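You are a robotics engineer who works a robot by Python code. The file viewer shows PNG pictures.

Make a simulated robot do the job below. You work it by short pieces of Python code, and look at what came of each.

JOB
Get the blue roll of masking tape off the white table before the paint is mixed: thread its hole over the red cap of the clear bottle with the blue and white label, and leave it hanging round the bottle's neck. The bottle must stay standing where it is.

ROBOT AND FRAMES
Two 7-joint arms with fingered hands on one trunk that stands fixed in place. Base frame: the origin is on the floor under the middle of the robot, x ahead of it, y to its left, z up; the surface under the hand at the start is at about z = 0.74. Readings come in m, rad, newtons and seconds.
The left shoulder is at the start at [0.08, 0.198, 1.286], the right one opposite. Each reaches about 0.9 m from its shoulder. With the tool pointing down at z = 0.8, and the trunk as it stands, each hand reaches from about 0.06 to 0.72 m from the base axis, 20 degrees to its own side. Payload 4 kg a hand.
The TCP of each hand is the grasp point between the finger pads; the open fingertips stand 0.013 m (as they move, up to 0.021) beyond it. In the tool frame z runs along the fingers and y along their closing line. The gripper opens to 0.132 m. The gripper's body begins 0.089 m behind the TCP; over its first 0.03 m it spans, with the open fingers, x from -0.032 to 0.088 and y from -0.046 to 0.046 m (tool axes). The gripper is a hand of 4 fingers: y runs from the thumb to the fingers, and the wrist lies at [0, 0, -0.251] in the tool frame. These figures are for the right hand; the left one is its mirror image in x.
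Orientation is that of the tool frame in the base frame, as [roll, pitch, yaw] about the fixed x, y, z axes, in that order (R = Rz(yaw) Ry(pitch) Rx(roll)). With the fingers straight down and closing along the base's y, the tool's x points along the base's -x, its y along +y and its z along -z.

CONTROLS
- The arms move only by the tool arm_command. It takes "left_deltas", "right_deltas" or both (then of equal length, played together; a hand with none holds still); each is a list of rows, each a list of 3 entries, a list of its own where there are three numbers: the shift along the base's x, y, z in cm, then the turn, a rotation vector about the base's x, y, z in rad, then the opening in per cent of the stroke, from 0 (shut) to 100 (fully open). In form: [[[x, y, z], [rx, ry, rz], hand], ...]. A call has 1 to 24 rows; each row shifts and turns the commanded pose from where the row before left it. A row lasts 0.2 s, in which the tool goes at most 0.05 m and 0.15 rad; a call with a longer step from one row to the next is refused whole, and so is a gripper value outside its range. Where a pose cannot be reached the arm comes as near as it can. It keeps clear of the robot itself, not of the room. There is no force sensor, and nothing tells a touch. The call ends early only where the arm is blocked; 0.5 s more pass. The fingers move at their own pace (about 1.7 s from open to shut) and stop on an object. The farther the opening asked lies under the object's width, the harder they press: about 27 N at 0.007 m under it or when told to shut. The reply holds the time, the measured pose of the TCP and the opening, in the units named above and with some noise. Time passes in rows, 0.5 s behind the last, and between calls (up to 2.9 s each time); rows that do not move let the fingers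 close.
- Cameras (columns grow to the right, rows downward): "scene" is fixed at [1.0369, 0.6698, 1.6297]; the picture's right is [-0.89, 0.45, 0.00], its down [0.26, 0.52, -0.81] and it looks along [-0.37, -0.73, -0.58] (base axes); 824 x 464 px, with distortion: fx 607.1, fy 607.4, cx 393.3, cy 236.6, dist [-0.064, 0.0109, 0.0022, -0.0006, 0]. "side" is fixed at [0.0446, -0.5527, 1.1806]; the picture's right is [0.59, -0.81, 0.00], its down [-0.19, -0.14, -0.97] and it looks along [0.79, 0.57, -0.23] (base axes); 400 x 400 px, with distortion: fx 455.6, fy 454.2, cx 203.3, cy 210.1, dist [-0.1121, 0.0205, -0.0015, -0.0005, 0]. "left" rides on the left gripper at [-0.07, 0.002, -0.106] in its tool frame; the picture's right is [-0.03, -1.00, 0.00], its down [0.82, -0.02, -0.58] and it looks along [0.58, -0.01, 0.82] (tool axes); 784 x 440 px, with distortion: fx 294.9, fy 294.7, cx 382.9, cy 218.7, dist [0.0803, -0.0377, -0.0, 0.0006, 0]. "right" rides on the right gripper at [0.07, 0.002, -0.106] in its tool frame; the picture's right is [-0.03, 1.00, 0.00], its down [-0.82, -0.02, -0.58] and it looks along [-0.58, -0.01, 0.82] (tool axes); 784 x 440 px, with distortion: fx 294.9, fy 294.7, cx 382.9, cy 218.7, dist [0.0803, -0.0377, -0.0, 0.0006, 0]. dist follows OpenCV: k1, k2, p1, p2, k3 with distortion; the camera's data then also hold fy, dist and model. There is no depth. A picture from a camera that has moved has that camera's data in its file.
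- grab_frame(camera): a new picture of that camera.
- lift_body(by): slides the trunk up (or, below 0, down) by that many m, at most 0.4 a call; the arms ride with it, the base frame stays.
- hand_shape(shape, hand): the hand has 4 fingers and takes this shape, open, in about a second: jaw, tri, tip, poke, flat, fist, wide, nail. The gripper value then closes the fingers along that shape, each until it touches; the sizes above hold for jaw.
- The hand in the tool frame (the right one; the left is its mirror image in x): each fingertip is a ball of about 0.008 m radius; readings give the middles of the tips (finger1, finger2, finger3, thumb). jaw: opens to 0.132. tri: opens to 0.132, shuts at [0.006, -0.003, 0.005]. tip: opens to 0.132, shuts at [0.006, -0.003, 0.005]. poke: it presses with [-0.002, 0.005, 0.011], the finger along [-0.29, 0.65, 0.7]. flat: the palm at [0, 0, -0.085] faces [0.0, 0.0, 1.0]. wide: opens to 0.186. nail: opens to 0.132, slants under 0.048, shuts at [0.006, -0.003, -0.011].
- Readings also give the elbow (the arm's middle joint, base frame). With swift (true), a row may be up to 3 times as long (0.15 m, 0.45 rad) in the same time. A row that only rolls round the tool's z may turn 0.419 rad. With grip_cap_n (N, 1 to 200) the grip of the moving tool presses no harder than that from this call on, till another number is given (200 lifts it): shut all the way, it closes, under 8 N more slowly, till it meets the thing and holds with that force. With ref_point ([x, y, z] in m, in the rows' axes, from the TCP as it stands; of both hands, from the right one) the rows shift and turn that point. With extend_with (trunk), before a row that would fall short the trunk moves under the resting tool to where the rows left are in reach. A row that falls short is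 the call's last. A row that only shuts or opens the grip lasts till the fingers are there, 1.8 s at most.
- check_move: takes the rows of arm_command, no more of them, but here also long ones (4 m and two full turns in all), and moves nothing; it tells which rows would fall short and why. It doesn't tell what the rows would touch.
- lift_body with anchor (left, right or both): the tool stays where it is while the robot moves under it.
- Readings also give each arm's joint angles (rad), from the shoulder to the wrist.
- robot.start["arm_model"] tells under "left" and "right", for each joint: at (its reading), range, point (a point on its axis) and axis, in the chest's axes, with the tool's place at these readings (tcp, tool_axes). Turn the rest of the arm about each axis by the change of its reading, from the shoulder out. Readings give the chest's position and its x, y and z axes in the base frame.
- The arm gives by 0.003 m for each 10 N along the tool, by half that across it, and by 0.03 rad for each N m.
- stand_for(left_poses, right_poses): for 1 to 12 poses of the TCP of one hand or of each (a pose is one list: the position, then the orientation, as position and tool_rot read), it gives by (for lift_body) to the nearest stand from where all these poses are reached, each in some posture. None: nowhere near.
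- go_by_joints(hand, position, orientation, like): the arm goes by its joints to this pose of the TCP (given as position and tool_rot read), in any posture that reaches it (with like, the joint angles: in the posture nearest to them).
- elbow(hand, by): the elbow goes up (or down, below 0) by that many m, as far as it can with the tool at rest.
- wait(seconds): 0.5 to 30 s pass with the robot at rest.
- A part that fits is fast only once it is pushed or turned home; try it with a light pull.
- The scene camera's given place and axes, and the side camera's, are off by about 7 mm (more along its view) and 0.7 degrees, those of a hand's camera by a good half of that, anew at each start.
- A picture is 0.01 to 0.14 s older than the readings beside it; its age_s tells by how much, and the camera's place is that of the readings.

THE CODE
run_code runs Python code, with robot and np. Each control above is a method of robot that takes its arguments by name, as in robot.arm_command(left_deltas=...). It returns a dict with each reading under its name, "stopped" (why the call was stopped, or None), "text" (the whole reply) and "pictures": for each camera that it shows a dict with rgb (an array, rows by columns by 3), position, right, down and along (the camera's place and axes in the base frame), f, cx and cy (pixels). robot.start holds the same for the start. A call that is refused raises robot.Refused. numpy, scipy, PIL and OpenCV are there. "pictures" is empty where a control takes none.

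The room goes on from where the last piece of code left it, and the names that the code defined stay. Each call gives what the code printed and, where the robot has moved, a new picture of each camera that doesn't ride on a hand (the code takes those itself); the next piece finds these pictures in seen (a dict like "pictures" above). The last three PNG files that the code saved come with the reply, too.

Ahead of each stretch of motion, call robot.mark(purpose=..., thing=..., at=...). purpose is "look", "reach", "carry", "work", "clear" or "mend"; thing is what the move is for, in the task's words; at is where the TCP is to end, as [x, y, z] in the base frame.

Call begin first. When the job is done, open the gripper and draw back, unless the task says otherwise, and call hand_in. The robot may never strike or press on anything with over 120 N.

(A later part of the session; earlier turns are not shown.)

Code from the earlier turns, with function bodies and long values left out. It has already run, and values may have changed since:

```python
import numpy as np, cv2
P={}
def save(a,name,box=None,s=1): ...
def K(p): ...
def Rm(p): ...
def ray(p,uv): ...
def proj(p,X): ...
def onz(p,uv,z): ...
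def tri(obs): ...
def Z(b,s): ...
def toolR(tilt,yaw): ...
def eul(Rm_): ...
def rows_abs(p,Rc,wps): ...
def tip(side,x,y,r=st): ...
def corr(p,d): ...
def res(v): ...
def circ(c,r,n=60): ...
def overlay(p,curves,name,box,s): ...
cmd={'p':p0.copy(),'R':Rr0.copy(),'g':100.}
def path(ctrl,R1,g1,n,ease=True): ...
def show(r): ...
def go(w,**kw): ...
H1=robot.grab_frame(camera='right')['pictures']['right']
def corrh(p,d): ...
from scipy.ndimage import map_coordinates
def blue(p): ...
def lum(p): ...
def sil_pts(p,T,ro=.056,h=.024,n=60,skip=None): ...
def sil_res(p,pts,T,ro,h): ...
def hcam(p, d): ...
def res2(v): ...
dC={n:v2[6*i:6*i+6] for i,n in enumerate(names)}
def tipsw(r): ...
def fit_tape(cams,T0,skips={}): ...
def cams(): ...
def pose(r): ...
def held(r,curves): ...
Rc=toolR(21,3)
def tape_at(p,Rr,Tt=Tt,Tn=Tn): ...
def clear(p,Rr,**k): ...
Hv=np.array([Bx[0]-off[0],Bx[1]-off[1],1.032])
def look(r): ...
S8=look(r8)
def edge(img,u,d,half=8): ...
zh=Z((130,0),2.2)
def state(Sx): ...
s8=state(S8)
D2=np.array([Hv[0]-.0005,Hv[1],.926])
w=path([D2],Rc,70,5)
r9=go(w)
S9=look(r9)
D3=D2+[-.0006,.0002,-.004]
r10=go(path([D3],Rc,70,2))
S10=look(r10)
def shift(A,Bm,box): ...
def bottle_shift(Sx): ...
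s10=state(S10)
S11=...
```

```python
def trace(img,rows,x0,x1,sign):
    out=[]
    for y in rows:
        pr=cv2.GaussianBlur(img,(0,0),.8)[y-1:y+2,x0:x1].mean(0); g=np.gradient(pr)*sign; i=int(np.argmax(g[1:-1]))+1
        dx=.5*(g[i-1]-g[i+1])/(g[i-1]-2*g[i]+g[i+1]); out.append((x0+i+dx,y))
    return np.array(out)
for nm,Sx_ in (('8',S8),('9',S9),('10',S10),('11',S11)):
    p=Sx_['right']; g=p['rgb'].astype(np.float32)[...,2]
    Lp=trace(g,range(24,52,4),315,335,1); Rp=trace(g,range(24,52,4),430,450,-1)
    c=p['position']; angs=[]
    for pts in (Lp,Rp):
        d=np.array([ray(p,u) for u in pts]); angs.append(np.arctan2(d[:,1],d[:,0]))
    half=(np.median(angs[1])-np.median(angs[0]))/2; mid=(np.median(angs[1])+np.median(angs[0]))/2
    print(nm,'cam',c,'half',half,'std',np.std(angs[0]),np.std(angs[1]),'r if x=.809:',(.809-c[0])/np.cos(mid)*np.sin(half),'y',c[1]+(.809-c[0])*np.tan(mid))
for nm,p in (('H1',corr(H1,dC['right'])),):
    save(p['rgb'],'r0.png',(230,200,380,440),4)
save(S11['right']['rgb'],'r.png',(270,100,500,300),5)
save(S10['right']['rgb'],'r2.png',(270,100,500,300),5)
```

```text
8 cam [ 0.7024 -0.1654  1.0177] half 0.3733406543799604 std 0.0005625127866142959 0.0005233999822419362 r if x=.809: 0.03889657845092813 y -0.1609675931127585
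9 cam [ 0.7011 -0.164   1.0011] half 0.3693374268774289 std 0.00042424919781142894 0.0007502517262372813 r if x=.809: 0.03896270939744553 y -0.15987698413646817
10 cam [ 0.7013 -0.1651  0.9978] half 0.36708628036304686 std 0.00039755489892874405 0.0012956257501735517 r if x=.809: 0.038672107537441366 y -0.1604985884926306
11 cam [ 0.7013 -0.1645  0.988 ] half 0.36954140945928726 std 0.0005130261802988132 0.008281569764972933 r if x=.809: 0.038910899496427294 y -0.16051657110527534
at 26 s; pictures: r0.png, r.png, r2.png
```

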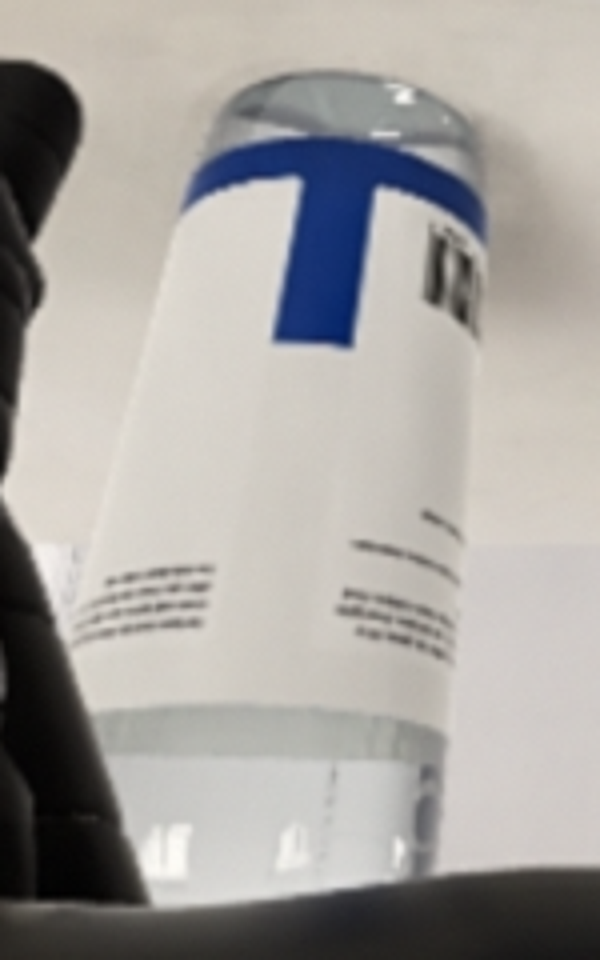

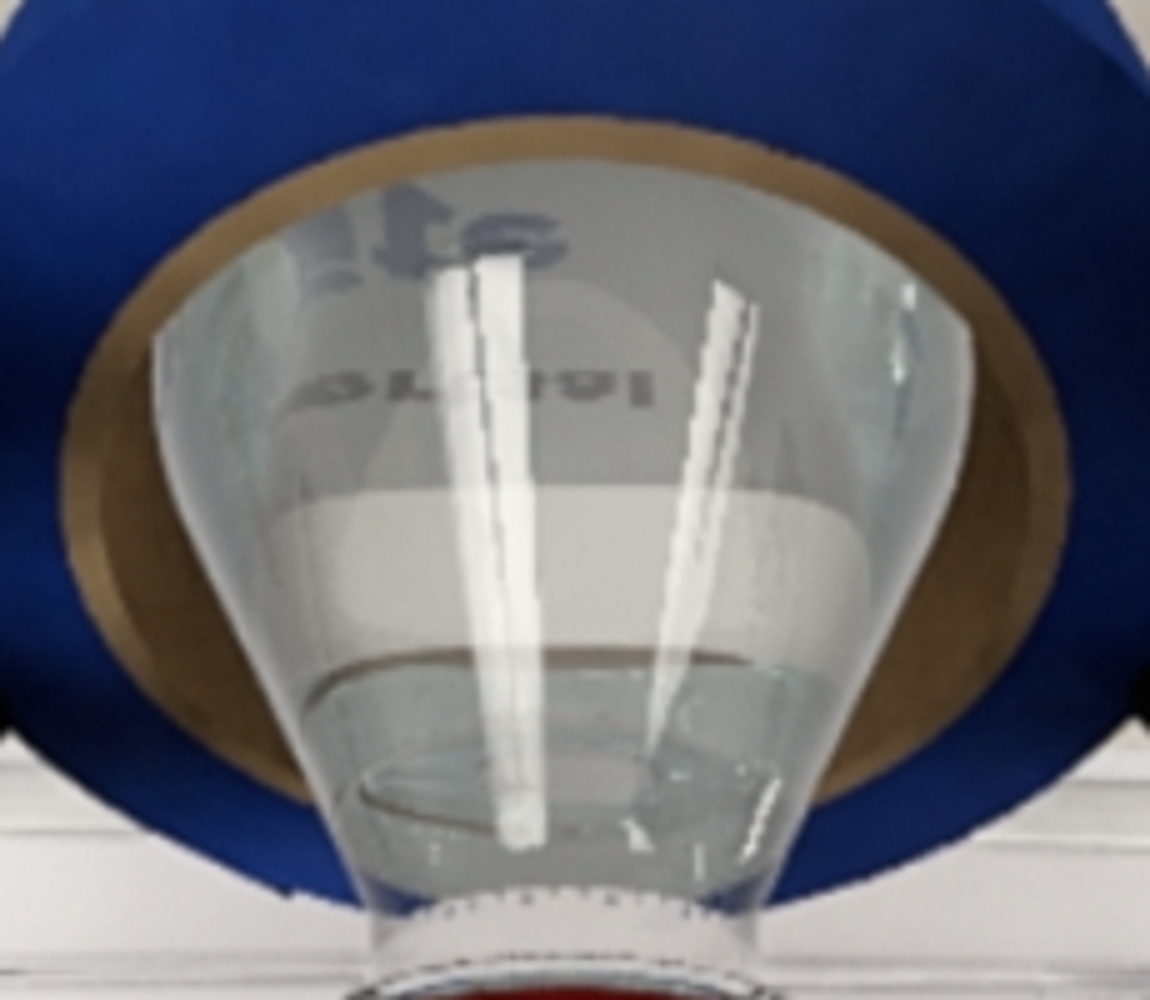

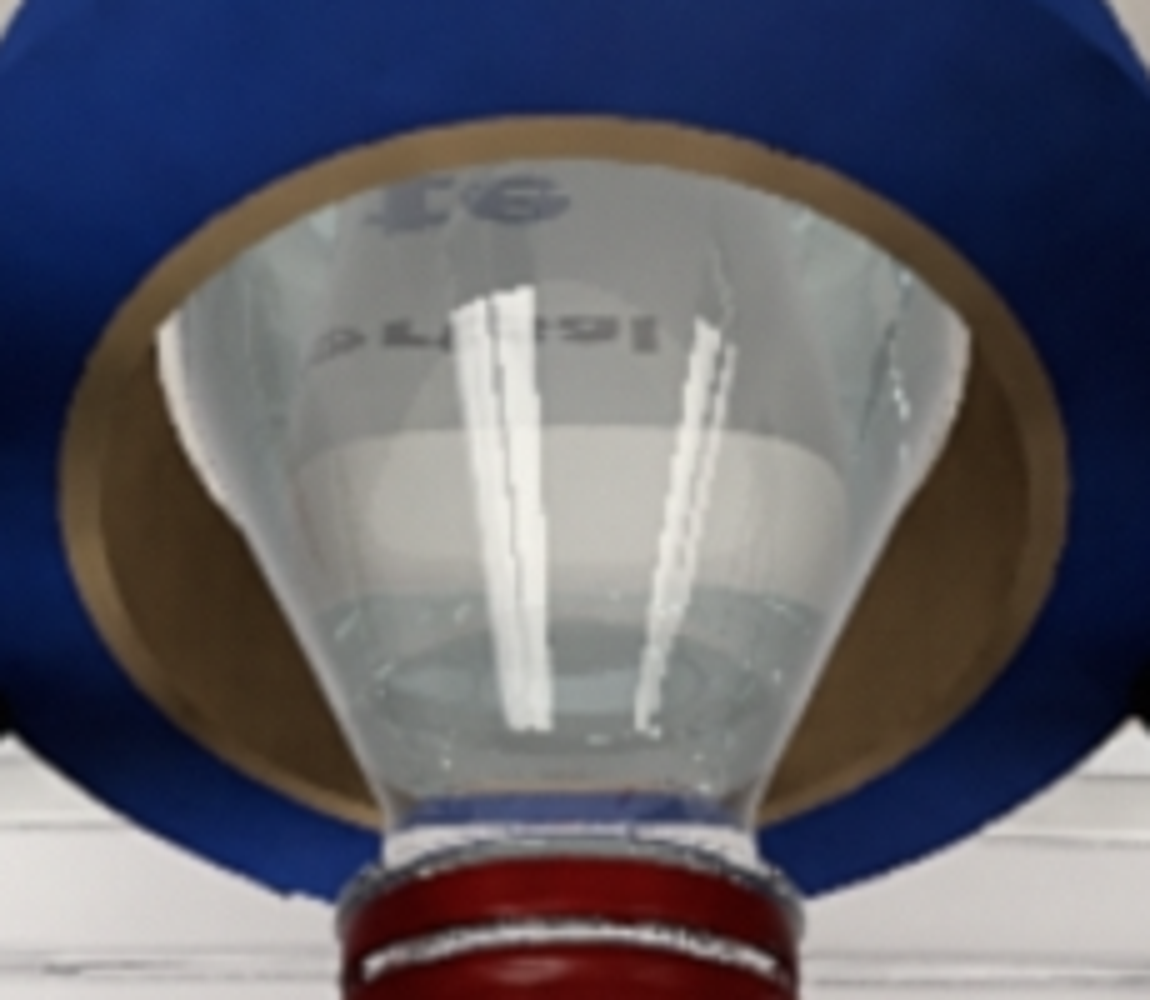

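```python
print(robot.check_move(right_deltas=[[[0,0,-.4],[0,0,0],70],[[0,0,-.4],[0,0,0],70]])['text'])
def capin(Sx_):
    a=Sx_['right']['rgb'].astype(np.float32)[...,1]
    Lp=trace(a,range(360,396,4),315,350,-1);Rp=trace(a,range(360,396,4),420,455,1)
    return Lp[:,0].mean(),Rp[:,0].mean()
print(capin(S11))
robot.mark(purpose='carry',thing='blue roll of masking tape',at=[float(x) for x in cmd['p']+[0,0,-.005]])
r12=go(path([cmd['p']+[0,0,-.005]],Rc,70,2))
S12=look(r12); print(cmd['p'],state(S12)-s10,bottle_shift(S12),capin(S12))
```

```text
every row is in reach
right fingertips at the last pose, as now bent (base frame): [[0.784, -0.103, 0.895], [0.818, -0.102, 0.908], [0.824, -0.215, 0.908], [0.791, -0.216, 0.894]]
(np.float64(328.56839328342016), np.float64(436.2056715223524))
t 26.2
stopped None
right_position [0.8028, -0.1599, 0.9129]
right_tool_rot [-3.139, 0.367, -3.085]
right_finger_gap 0.0975
right_fingertips [[0.0175, 0.0575, 0.0052], [-0.018, 0.0568, 0.0049], [-0.018, -0.0569, 0.0055], [0.0181, -0.0563, 0.0067]]
right_joint angles [-0.052, 1.241, -0.084, 0.368, 2.756, 1.367, 1.18]
chest position [0.0037, 0.0002, 1.2876]
left_position [0.6224, 0.1209, 1.0919]
[ 0.8039 -0.1601  0.908 ] [ 0.0115  0.1051  0.3367  0.7754 -0.1017 -0.8624  2.5105 -0.401  -0.1804] [-0.4242  0.3096  0.0842  0.0088 -0.1007  0.0595] (np.float64(328.6489766438802), np.float64(436.04437934027777))
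at 26 s; pictures: scene, side, r.png, sd.png, s.png
```

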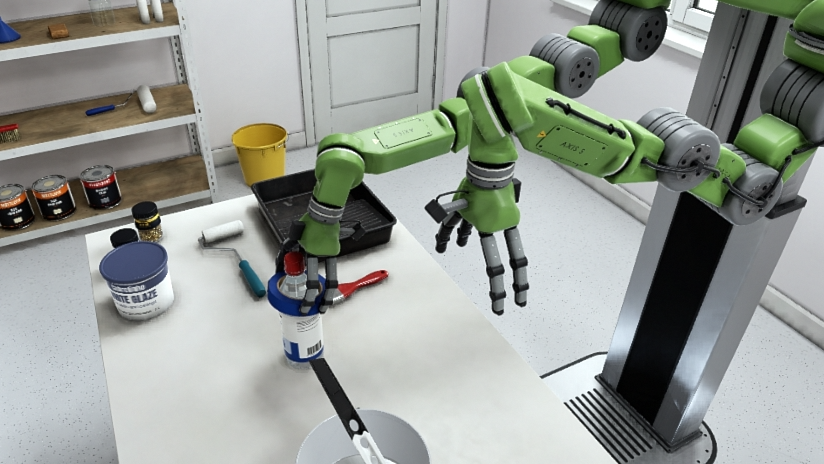

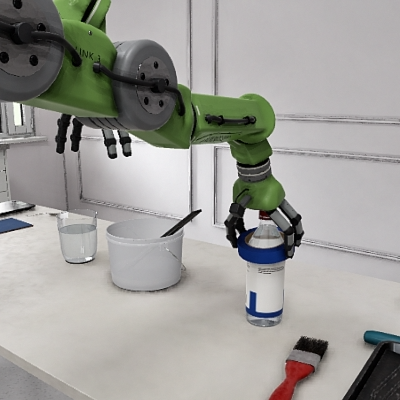

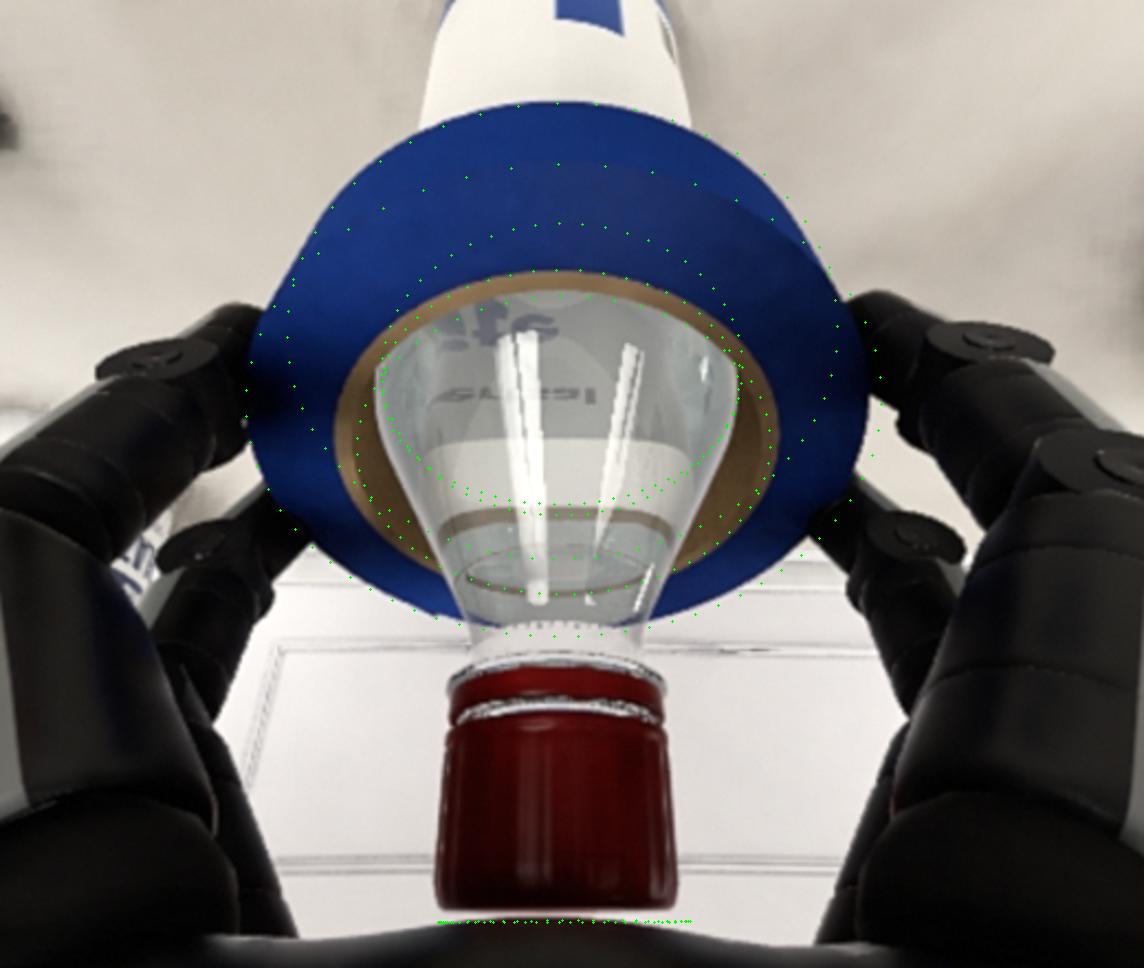

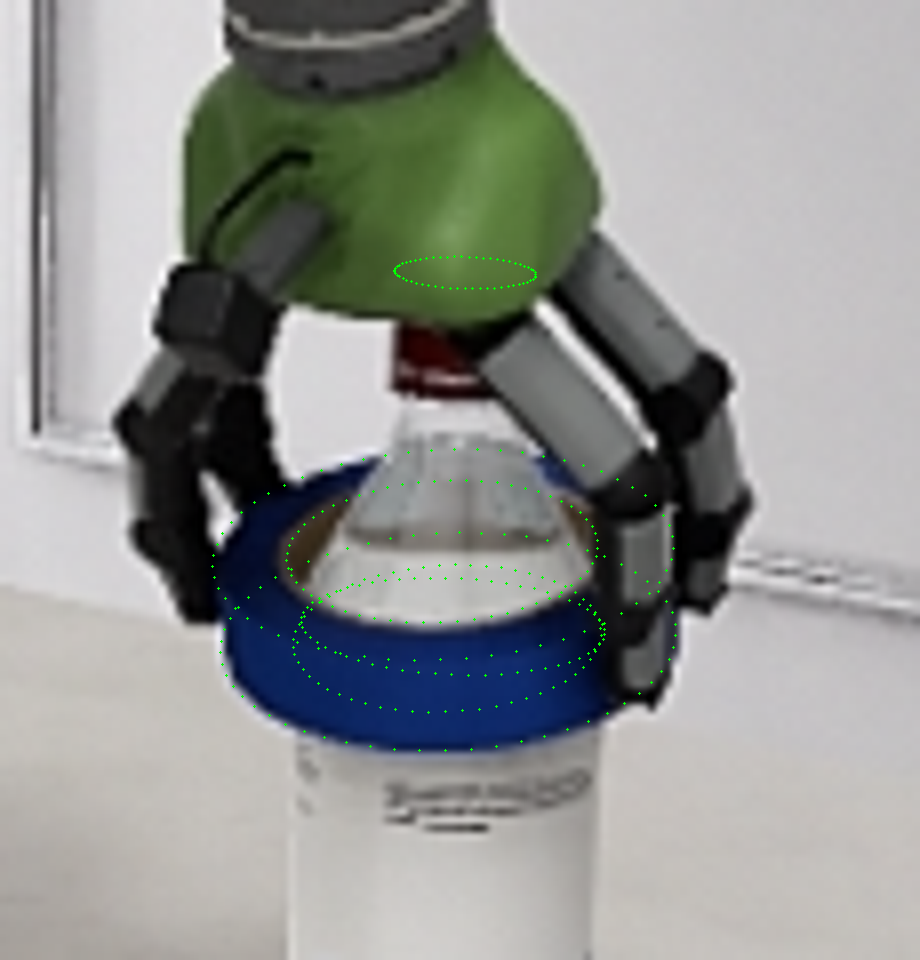

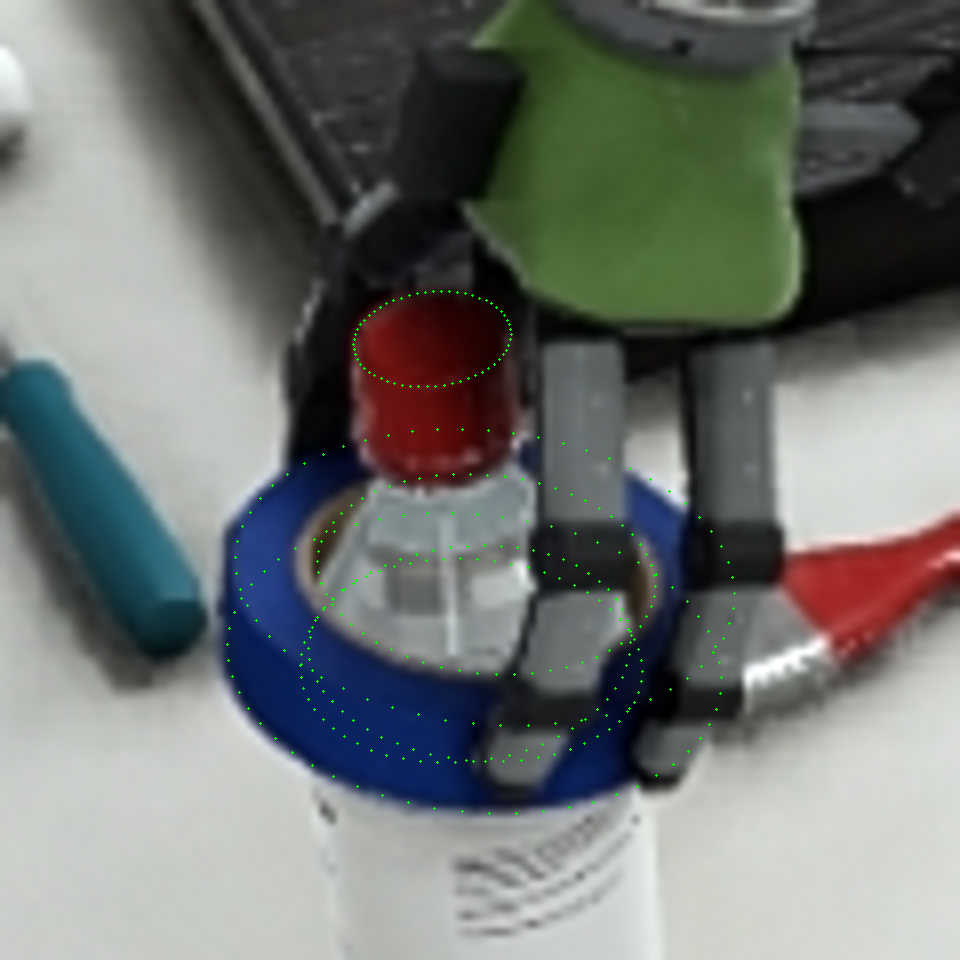

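```python
E=cmd['p']+[0,0,.003]
robot.mark(purpose='clear',thing='blue roll of masking tape',at=[float(x) for x in E])
r13=go([(E,Rc,70),(E,Rc,100)])
S13=look(r13); print(state(S13)-s10,bottle_shift(S13))
```

```text
t 28.0
stopped None
right_position [0.8027, -0.1602, 0.9125]
right_tool_rot [-3.14, 0.365, -3.086]
right_finger_gap 0.1312
right_fingertips [[0.0181, 0.0735, 0.0043], [-0.0181, 0.0743, 0.005], [-0.0176, -0.074, 0.0047], [0.0182, -0.0737, 0.0047]]
right_joint angles [-0.052, 1.22, -0.061, 0.382, 2.749, 1.386, 1.173]
chest position [0.0044, 0.0002, 1.2877]
left_position [0.6236, 0.1221, 1.0926]
[ 0.9781  0.571   1.0031  2.2682 -0.0836 -1.3196  2.55   -0.3918 -0.1575] [-0.6491  0.0208  0.081   0.0361 -0.0884  0.0821]
at 28 s; pictures: scene, side, r.png, sd.png, s.png
```

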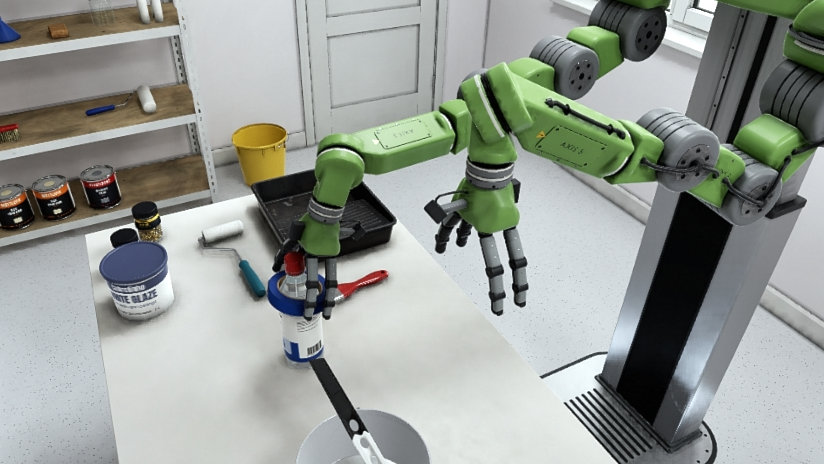

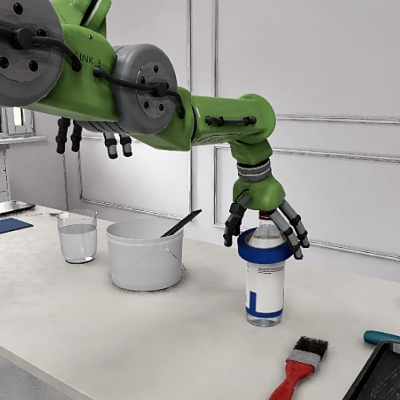

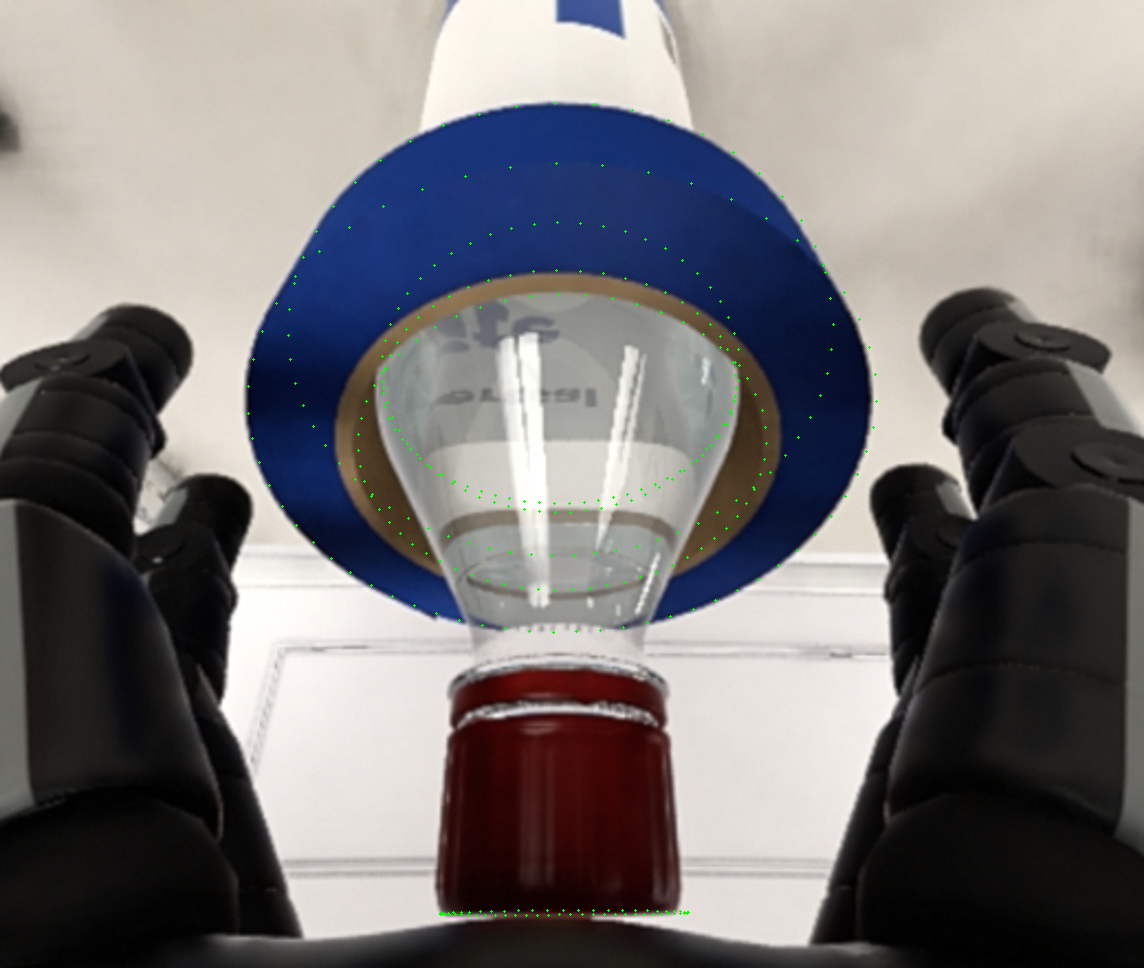

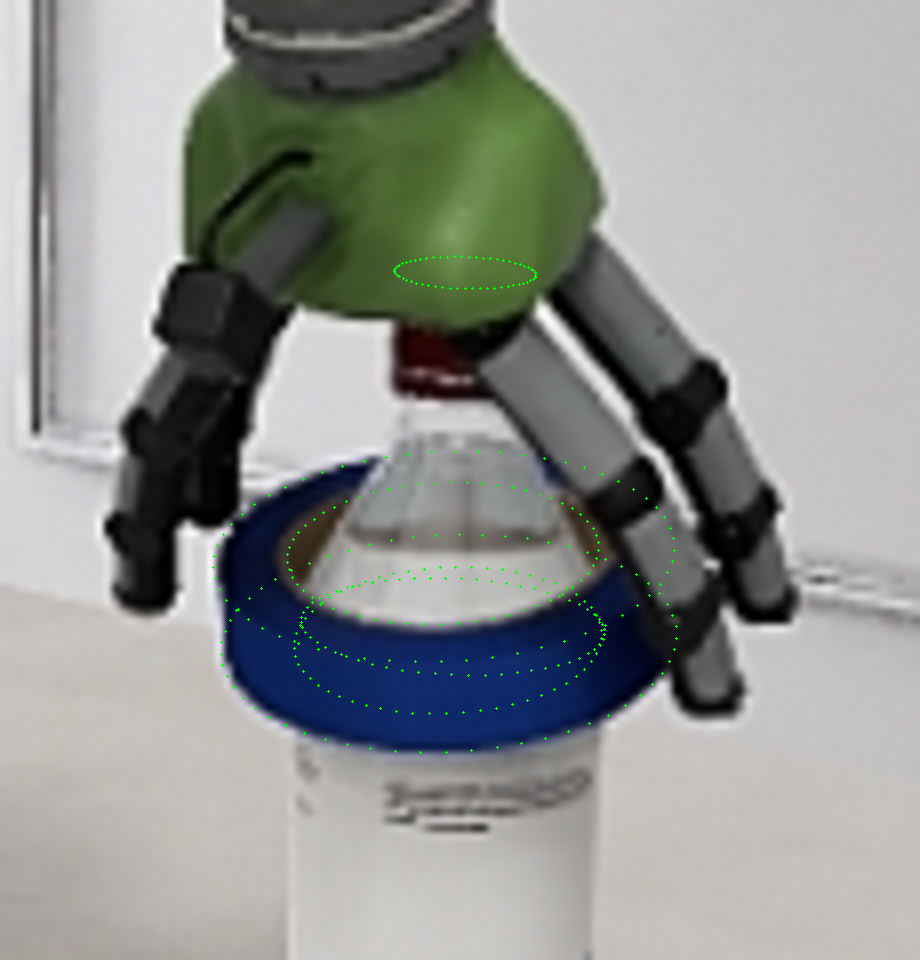

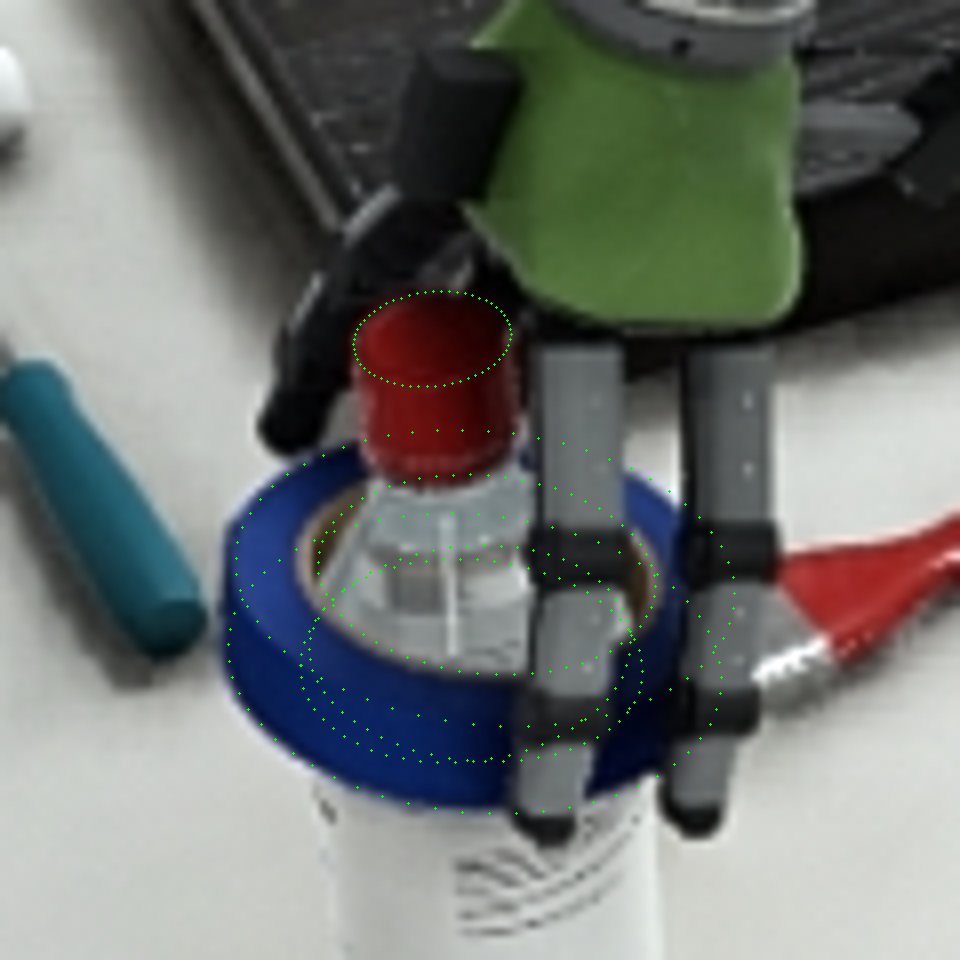

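```python
F=np.array([.68,-.18,1.07])
w=path([E+[0,0,.09],E+[0,0,.16],F],toolR(14,3),100,12)
print(np.array([x[0] for x in w]))
ck=robot.check_move(right_deltas=rows_abs(cmd['p'],cmd['R'],w))['text'];print(ck)
if ck.startswith('every'):
    robot.mark(purpose='clear',thing='blue roll of masking tape',at=[float(x) for x in F])
    r14=go(w)
    S14=cams()
    print(bottle_shift(S14))
    save(S14['side']['rgb'],'sd.png',(205,185,335,335),6)
    save(S14['scene']['rgb'],'s.png',(235,235,365,380),6)
    save(S14['right']['rgb'],'r.png',None,1.4)
```

```text
[[ 0.8039 -0.1601  0.9151]
 [ 0.8039 -0.1601  0.9271]
 [ 0.8036 -0.1602  0.9463]
 [ 0.8023 -0.1604  0.9712]
 [ 0.7977 -0.1611  0.9999]
 [ 0.7861 -0.163   1.0287]
 [ 0.7649 -0.1664  1.0509]
 [ 0.7389 -0.1706  1.063 ]
 [ 0.7148 -0.1744  1.0681]
 [ 0.6959 -0.1774  1.0697]
 [ 0.6841 -0.1793  1.07  ]
 [ 0.68   -0.18    1.07  ]]
every row is in reach
right fingertips at the last pose, as now bent (base frame): [[0.658, -0.106, 1.062], [0.693, -0.104, 1.071], [0.701, -0.252, 1.071], [0.666, -0.254, 1.062]]
t 31.6
stopped None
right_position [0.6783, -0.1791, 1.0694]
right_tool_rot [3.14, 0.243, -3.084]
right_finger_gap 0.1314
right_fingertips [[0.0181, 0.0735, 0.0043], [-0.0181, 0.0743, 0.005], [-0.0176, -0.074, 0.0047], [0.0182, -0.0737, 0.0047]]
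right_joint angles [-0.026, 0.571, 0.965, 0.628, 2.189, 2.471, 0.583]
chest position [0.004, 0.0001, 1.2877]
left_position [0.6237, 0.122, 1.0925]
[-0.739  -0.5637  0.0407  0.0254 -0.0439  0.0518]
at 32 s; pictures: scene, side, sd.png, s.png, r.png
```

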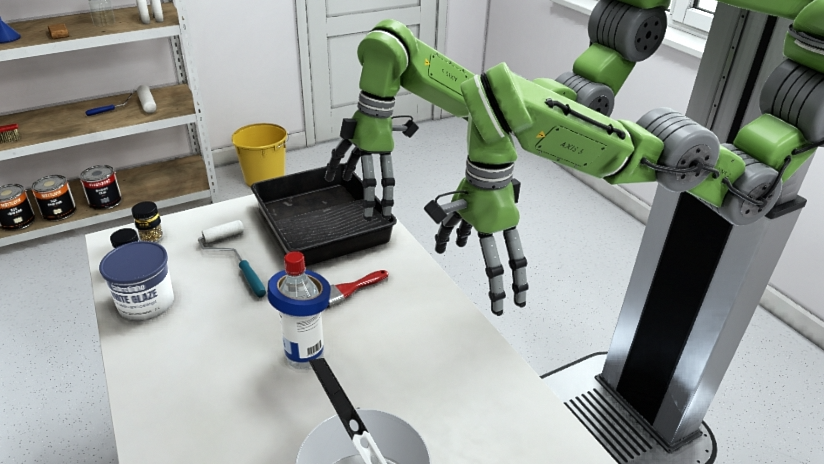

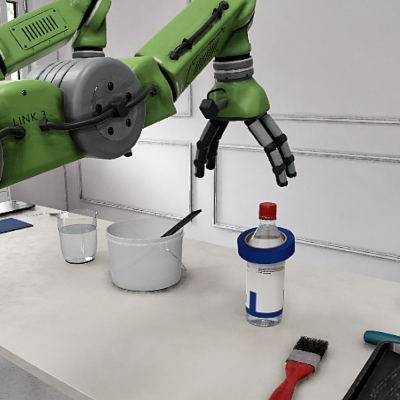

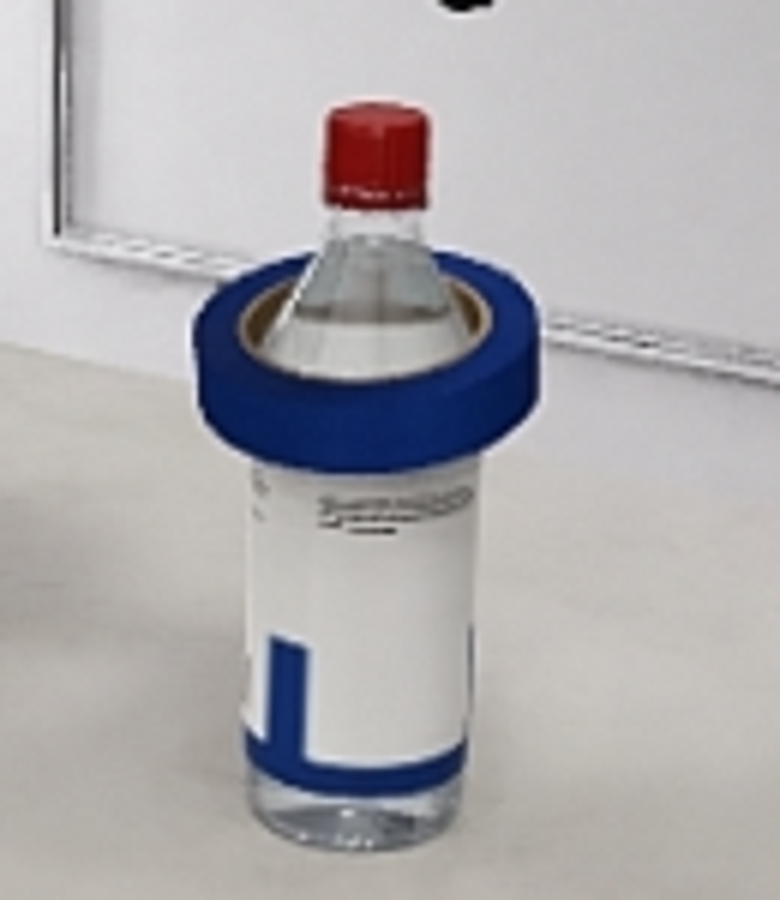

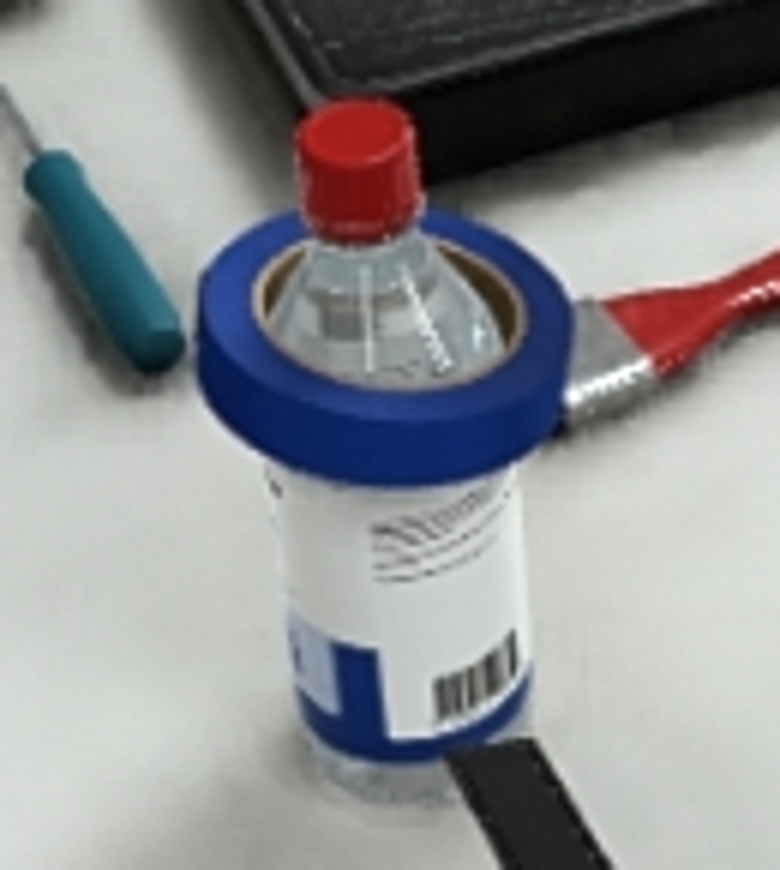

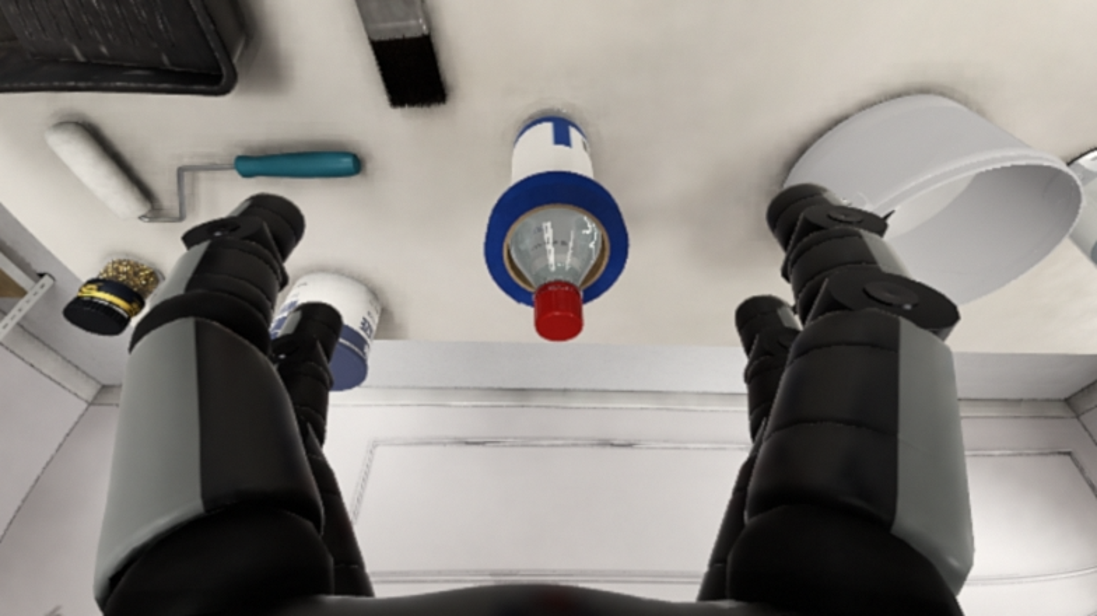

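```python
print('since release',shift(S13['side'],S14['side'],(240,245,275,268)),shift(S13['scene'],S14['scene'],(266,295,300,320)))
robot.wait(seconds=3)
S15=cams()
print('over the rest',shift(S14['side'],S15['side'],(236,225,298,268)),shift(S14['scene'],S15['scene'],(266,268,332,320)),shift(S14['right'],S15['right'],(345,120,452,220)))
print('cap vs start',shift(P['side'],S15['side'],(255,198,280,222)),shift(P['scene'],S15['scene'],(282,250,306,268)))
```

```text
since release [ 0.1231 -0.0172] [0.3108 0.4453]
over the rest [-0.0035 -0.0008] [0.0052 0.0034] [-0.2508 -0.0526]
cap vs start [ 0.0779 -0.1025] [-0.0527 -0.0415]
at 35 s; pictures: scene, side
```

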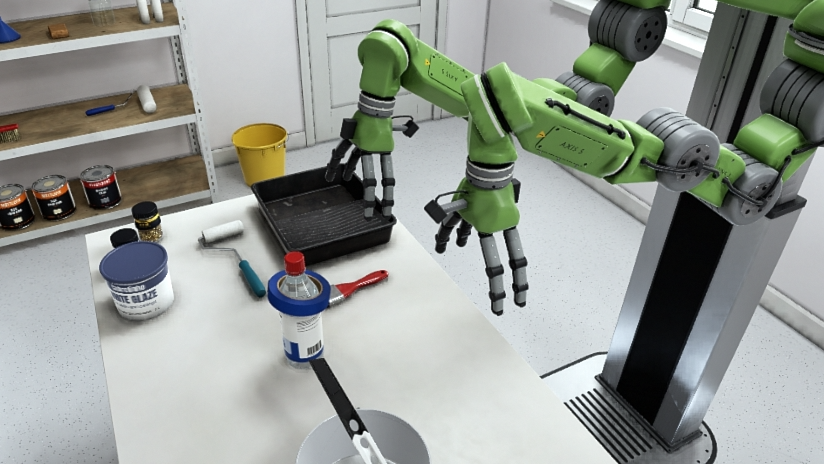

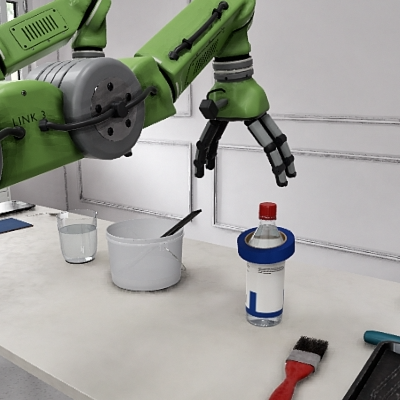

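Request:
hand_in()

```text
Handed in.
```

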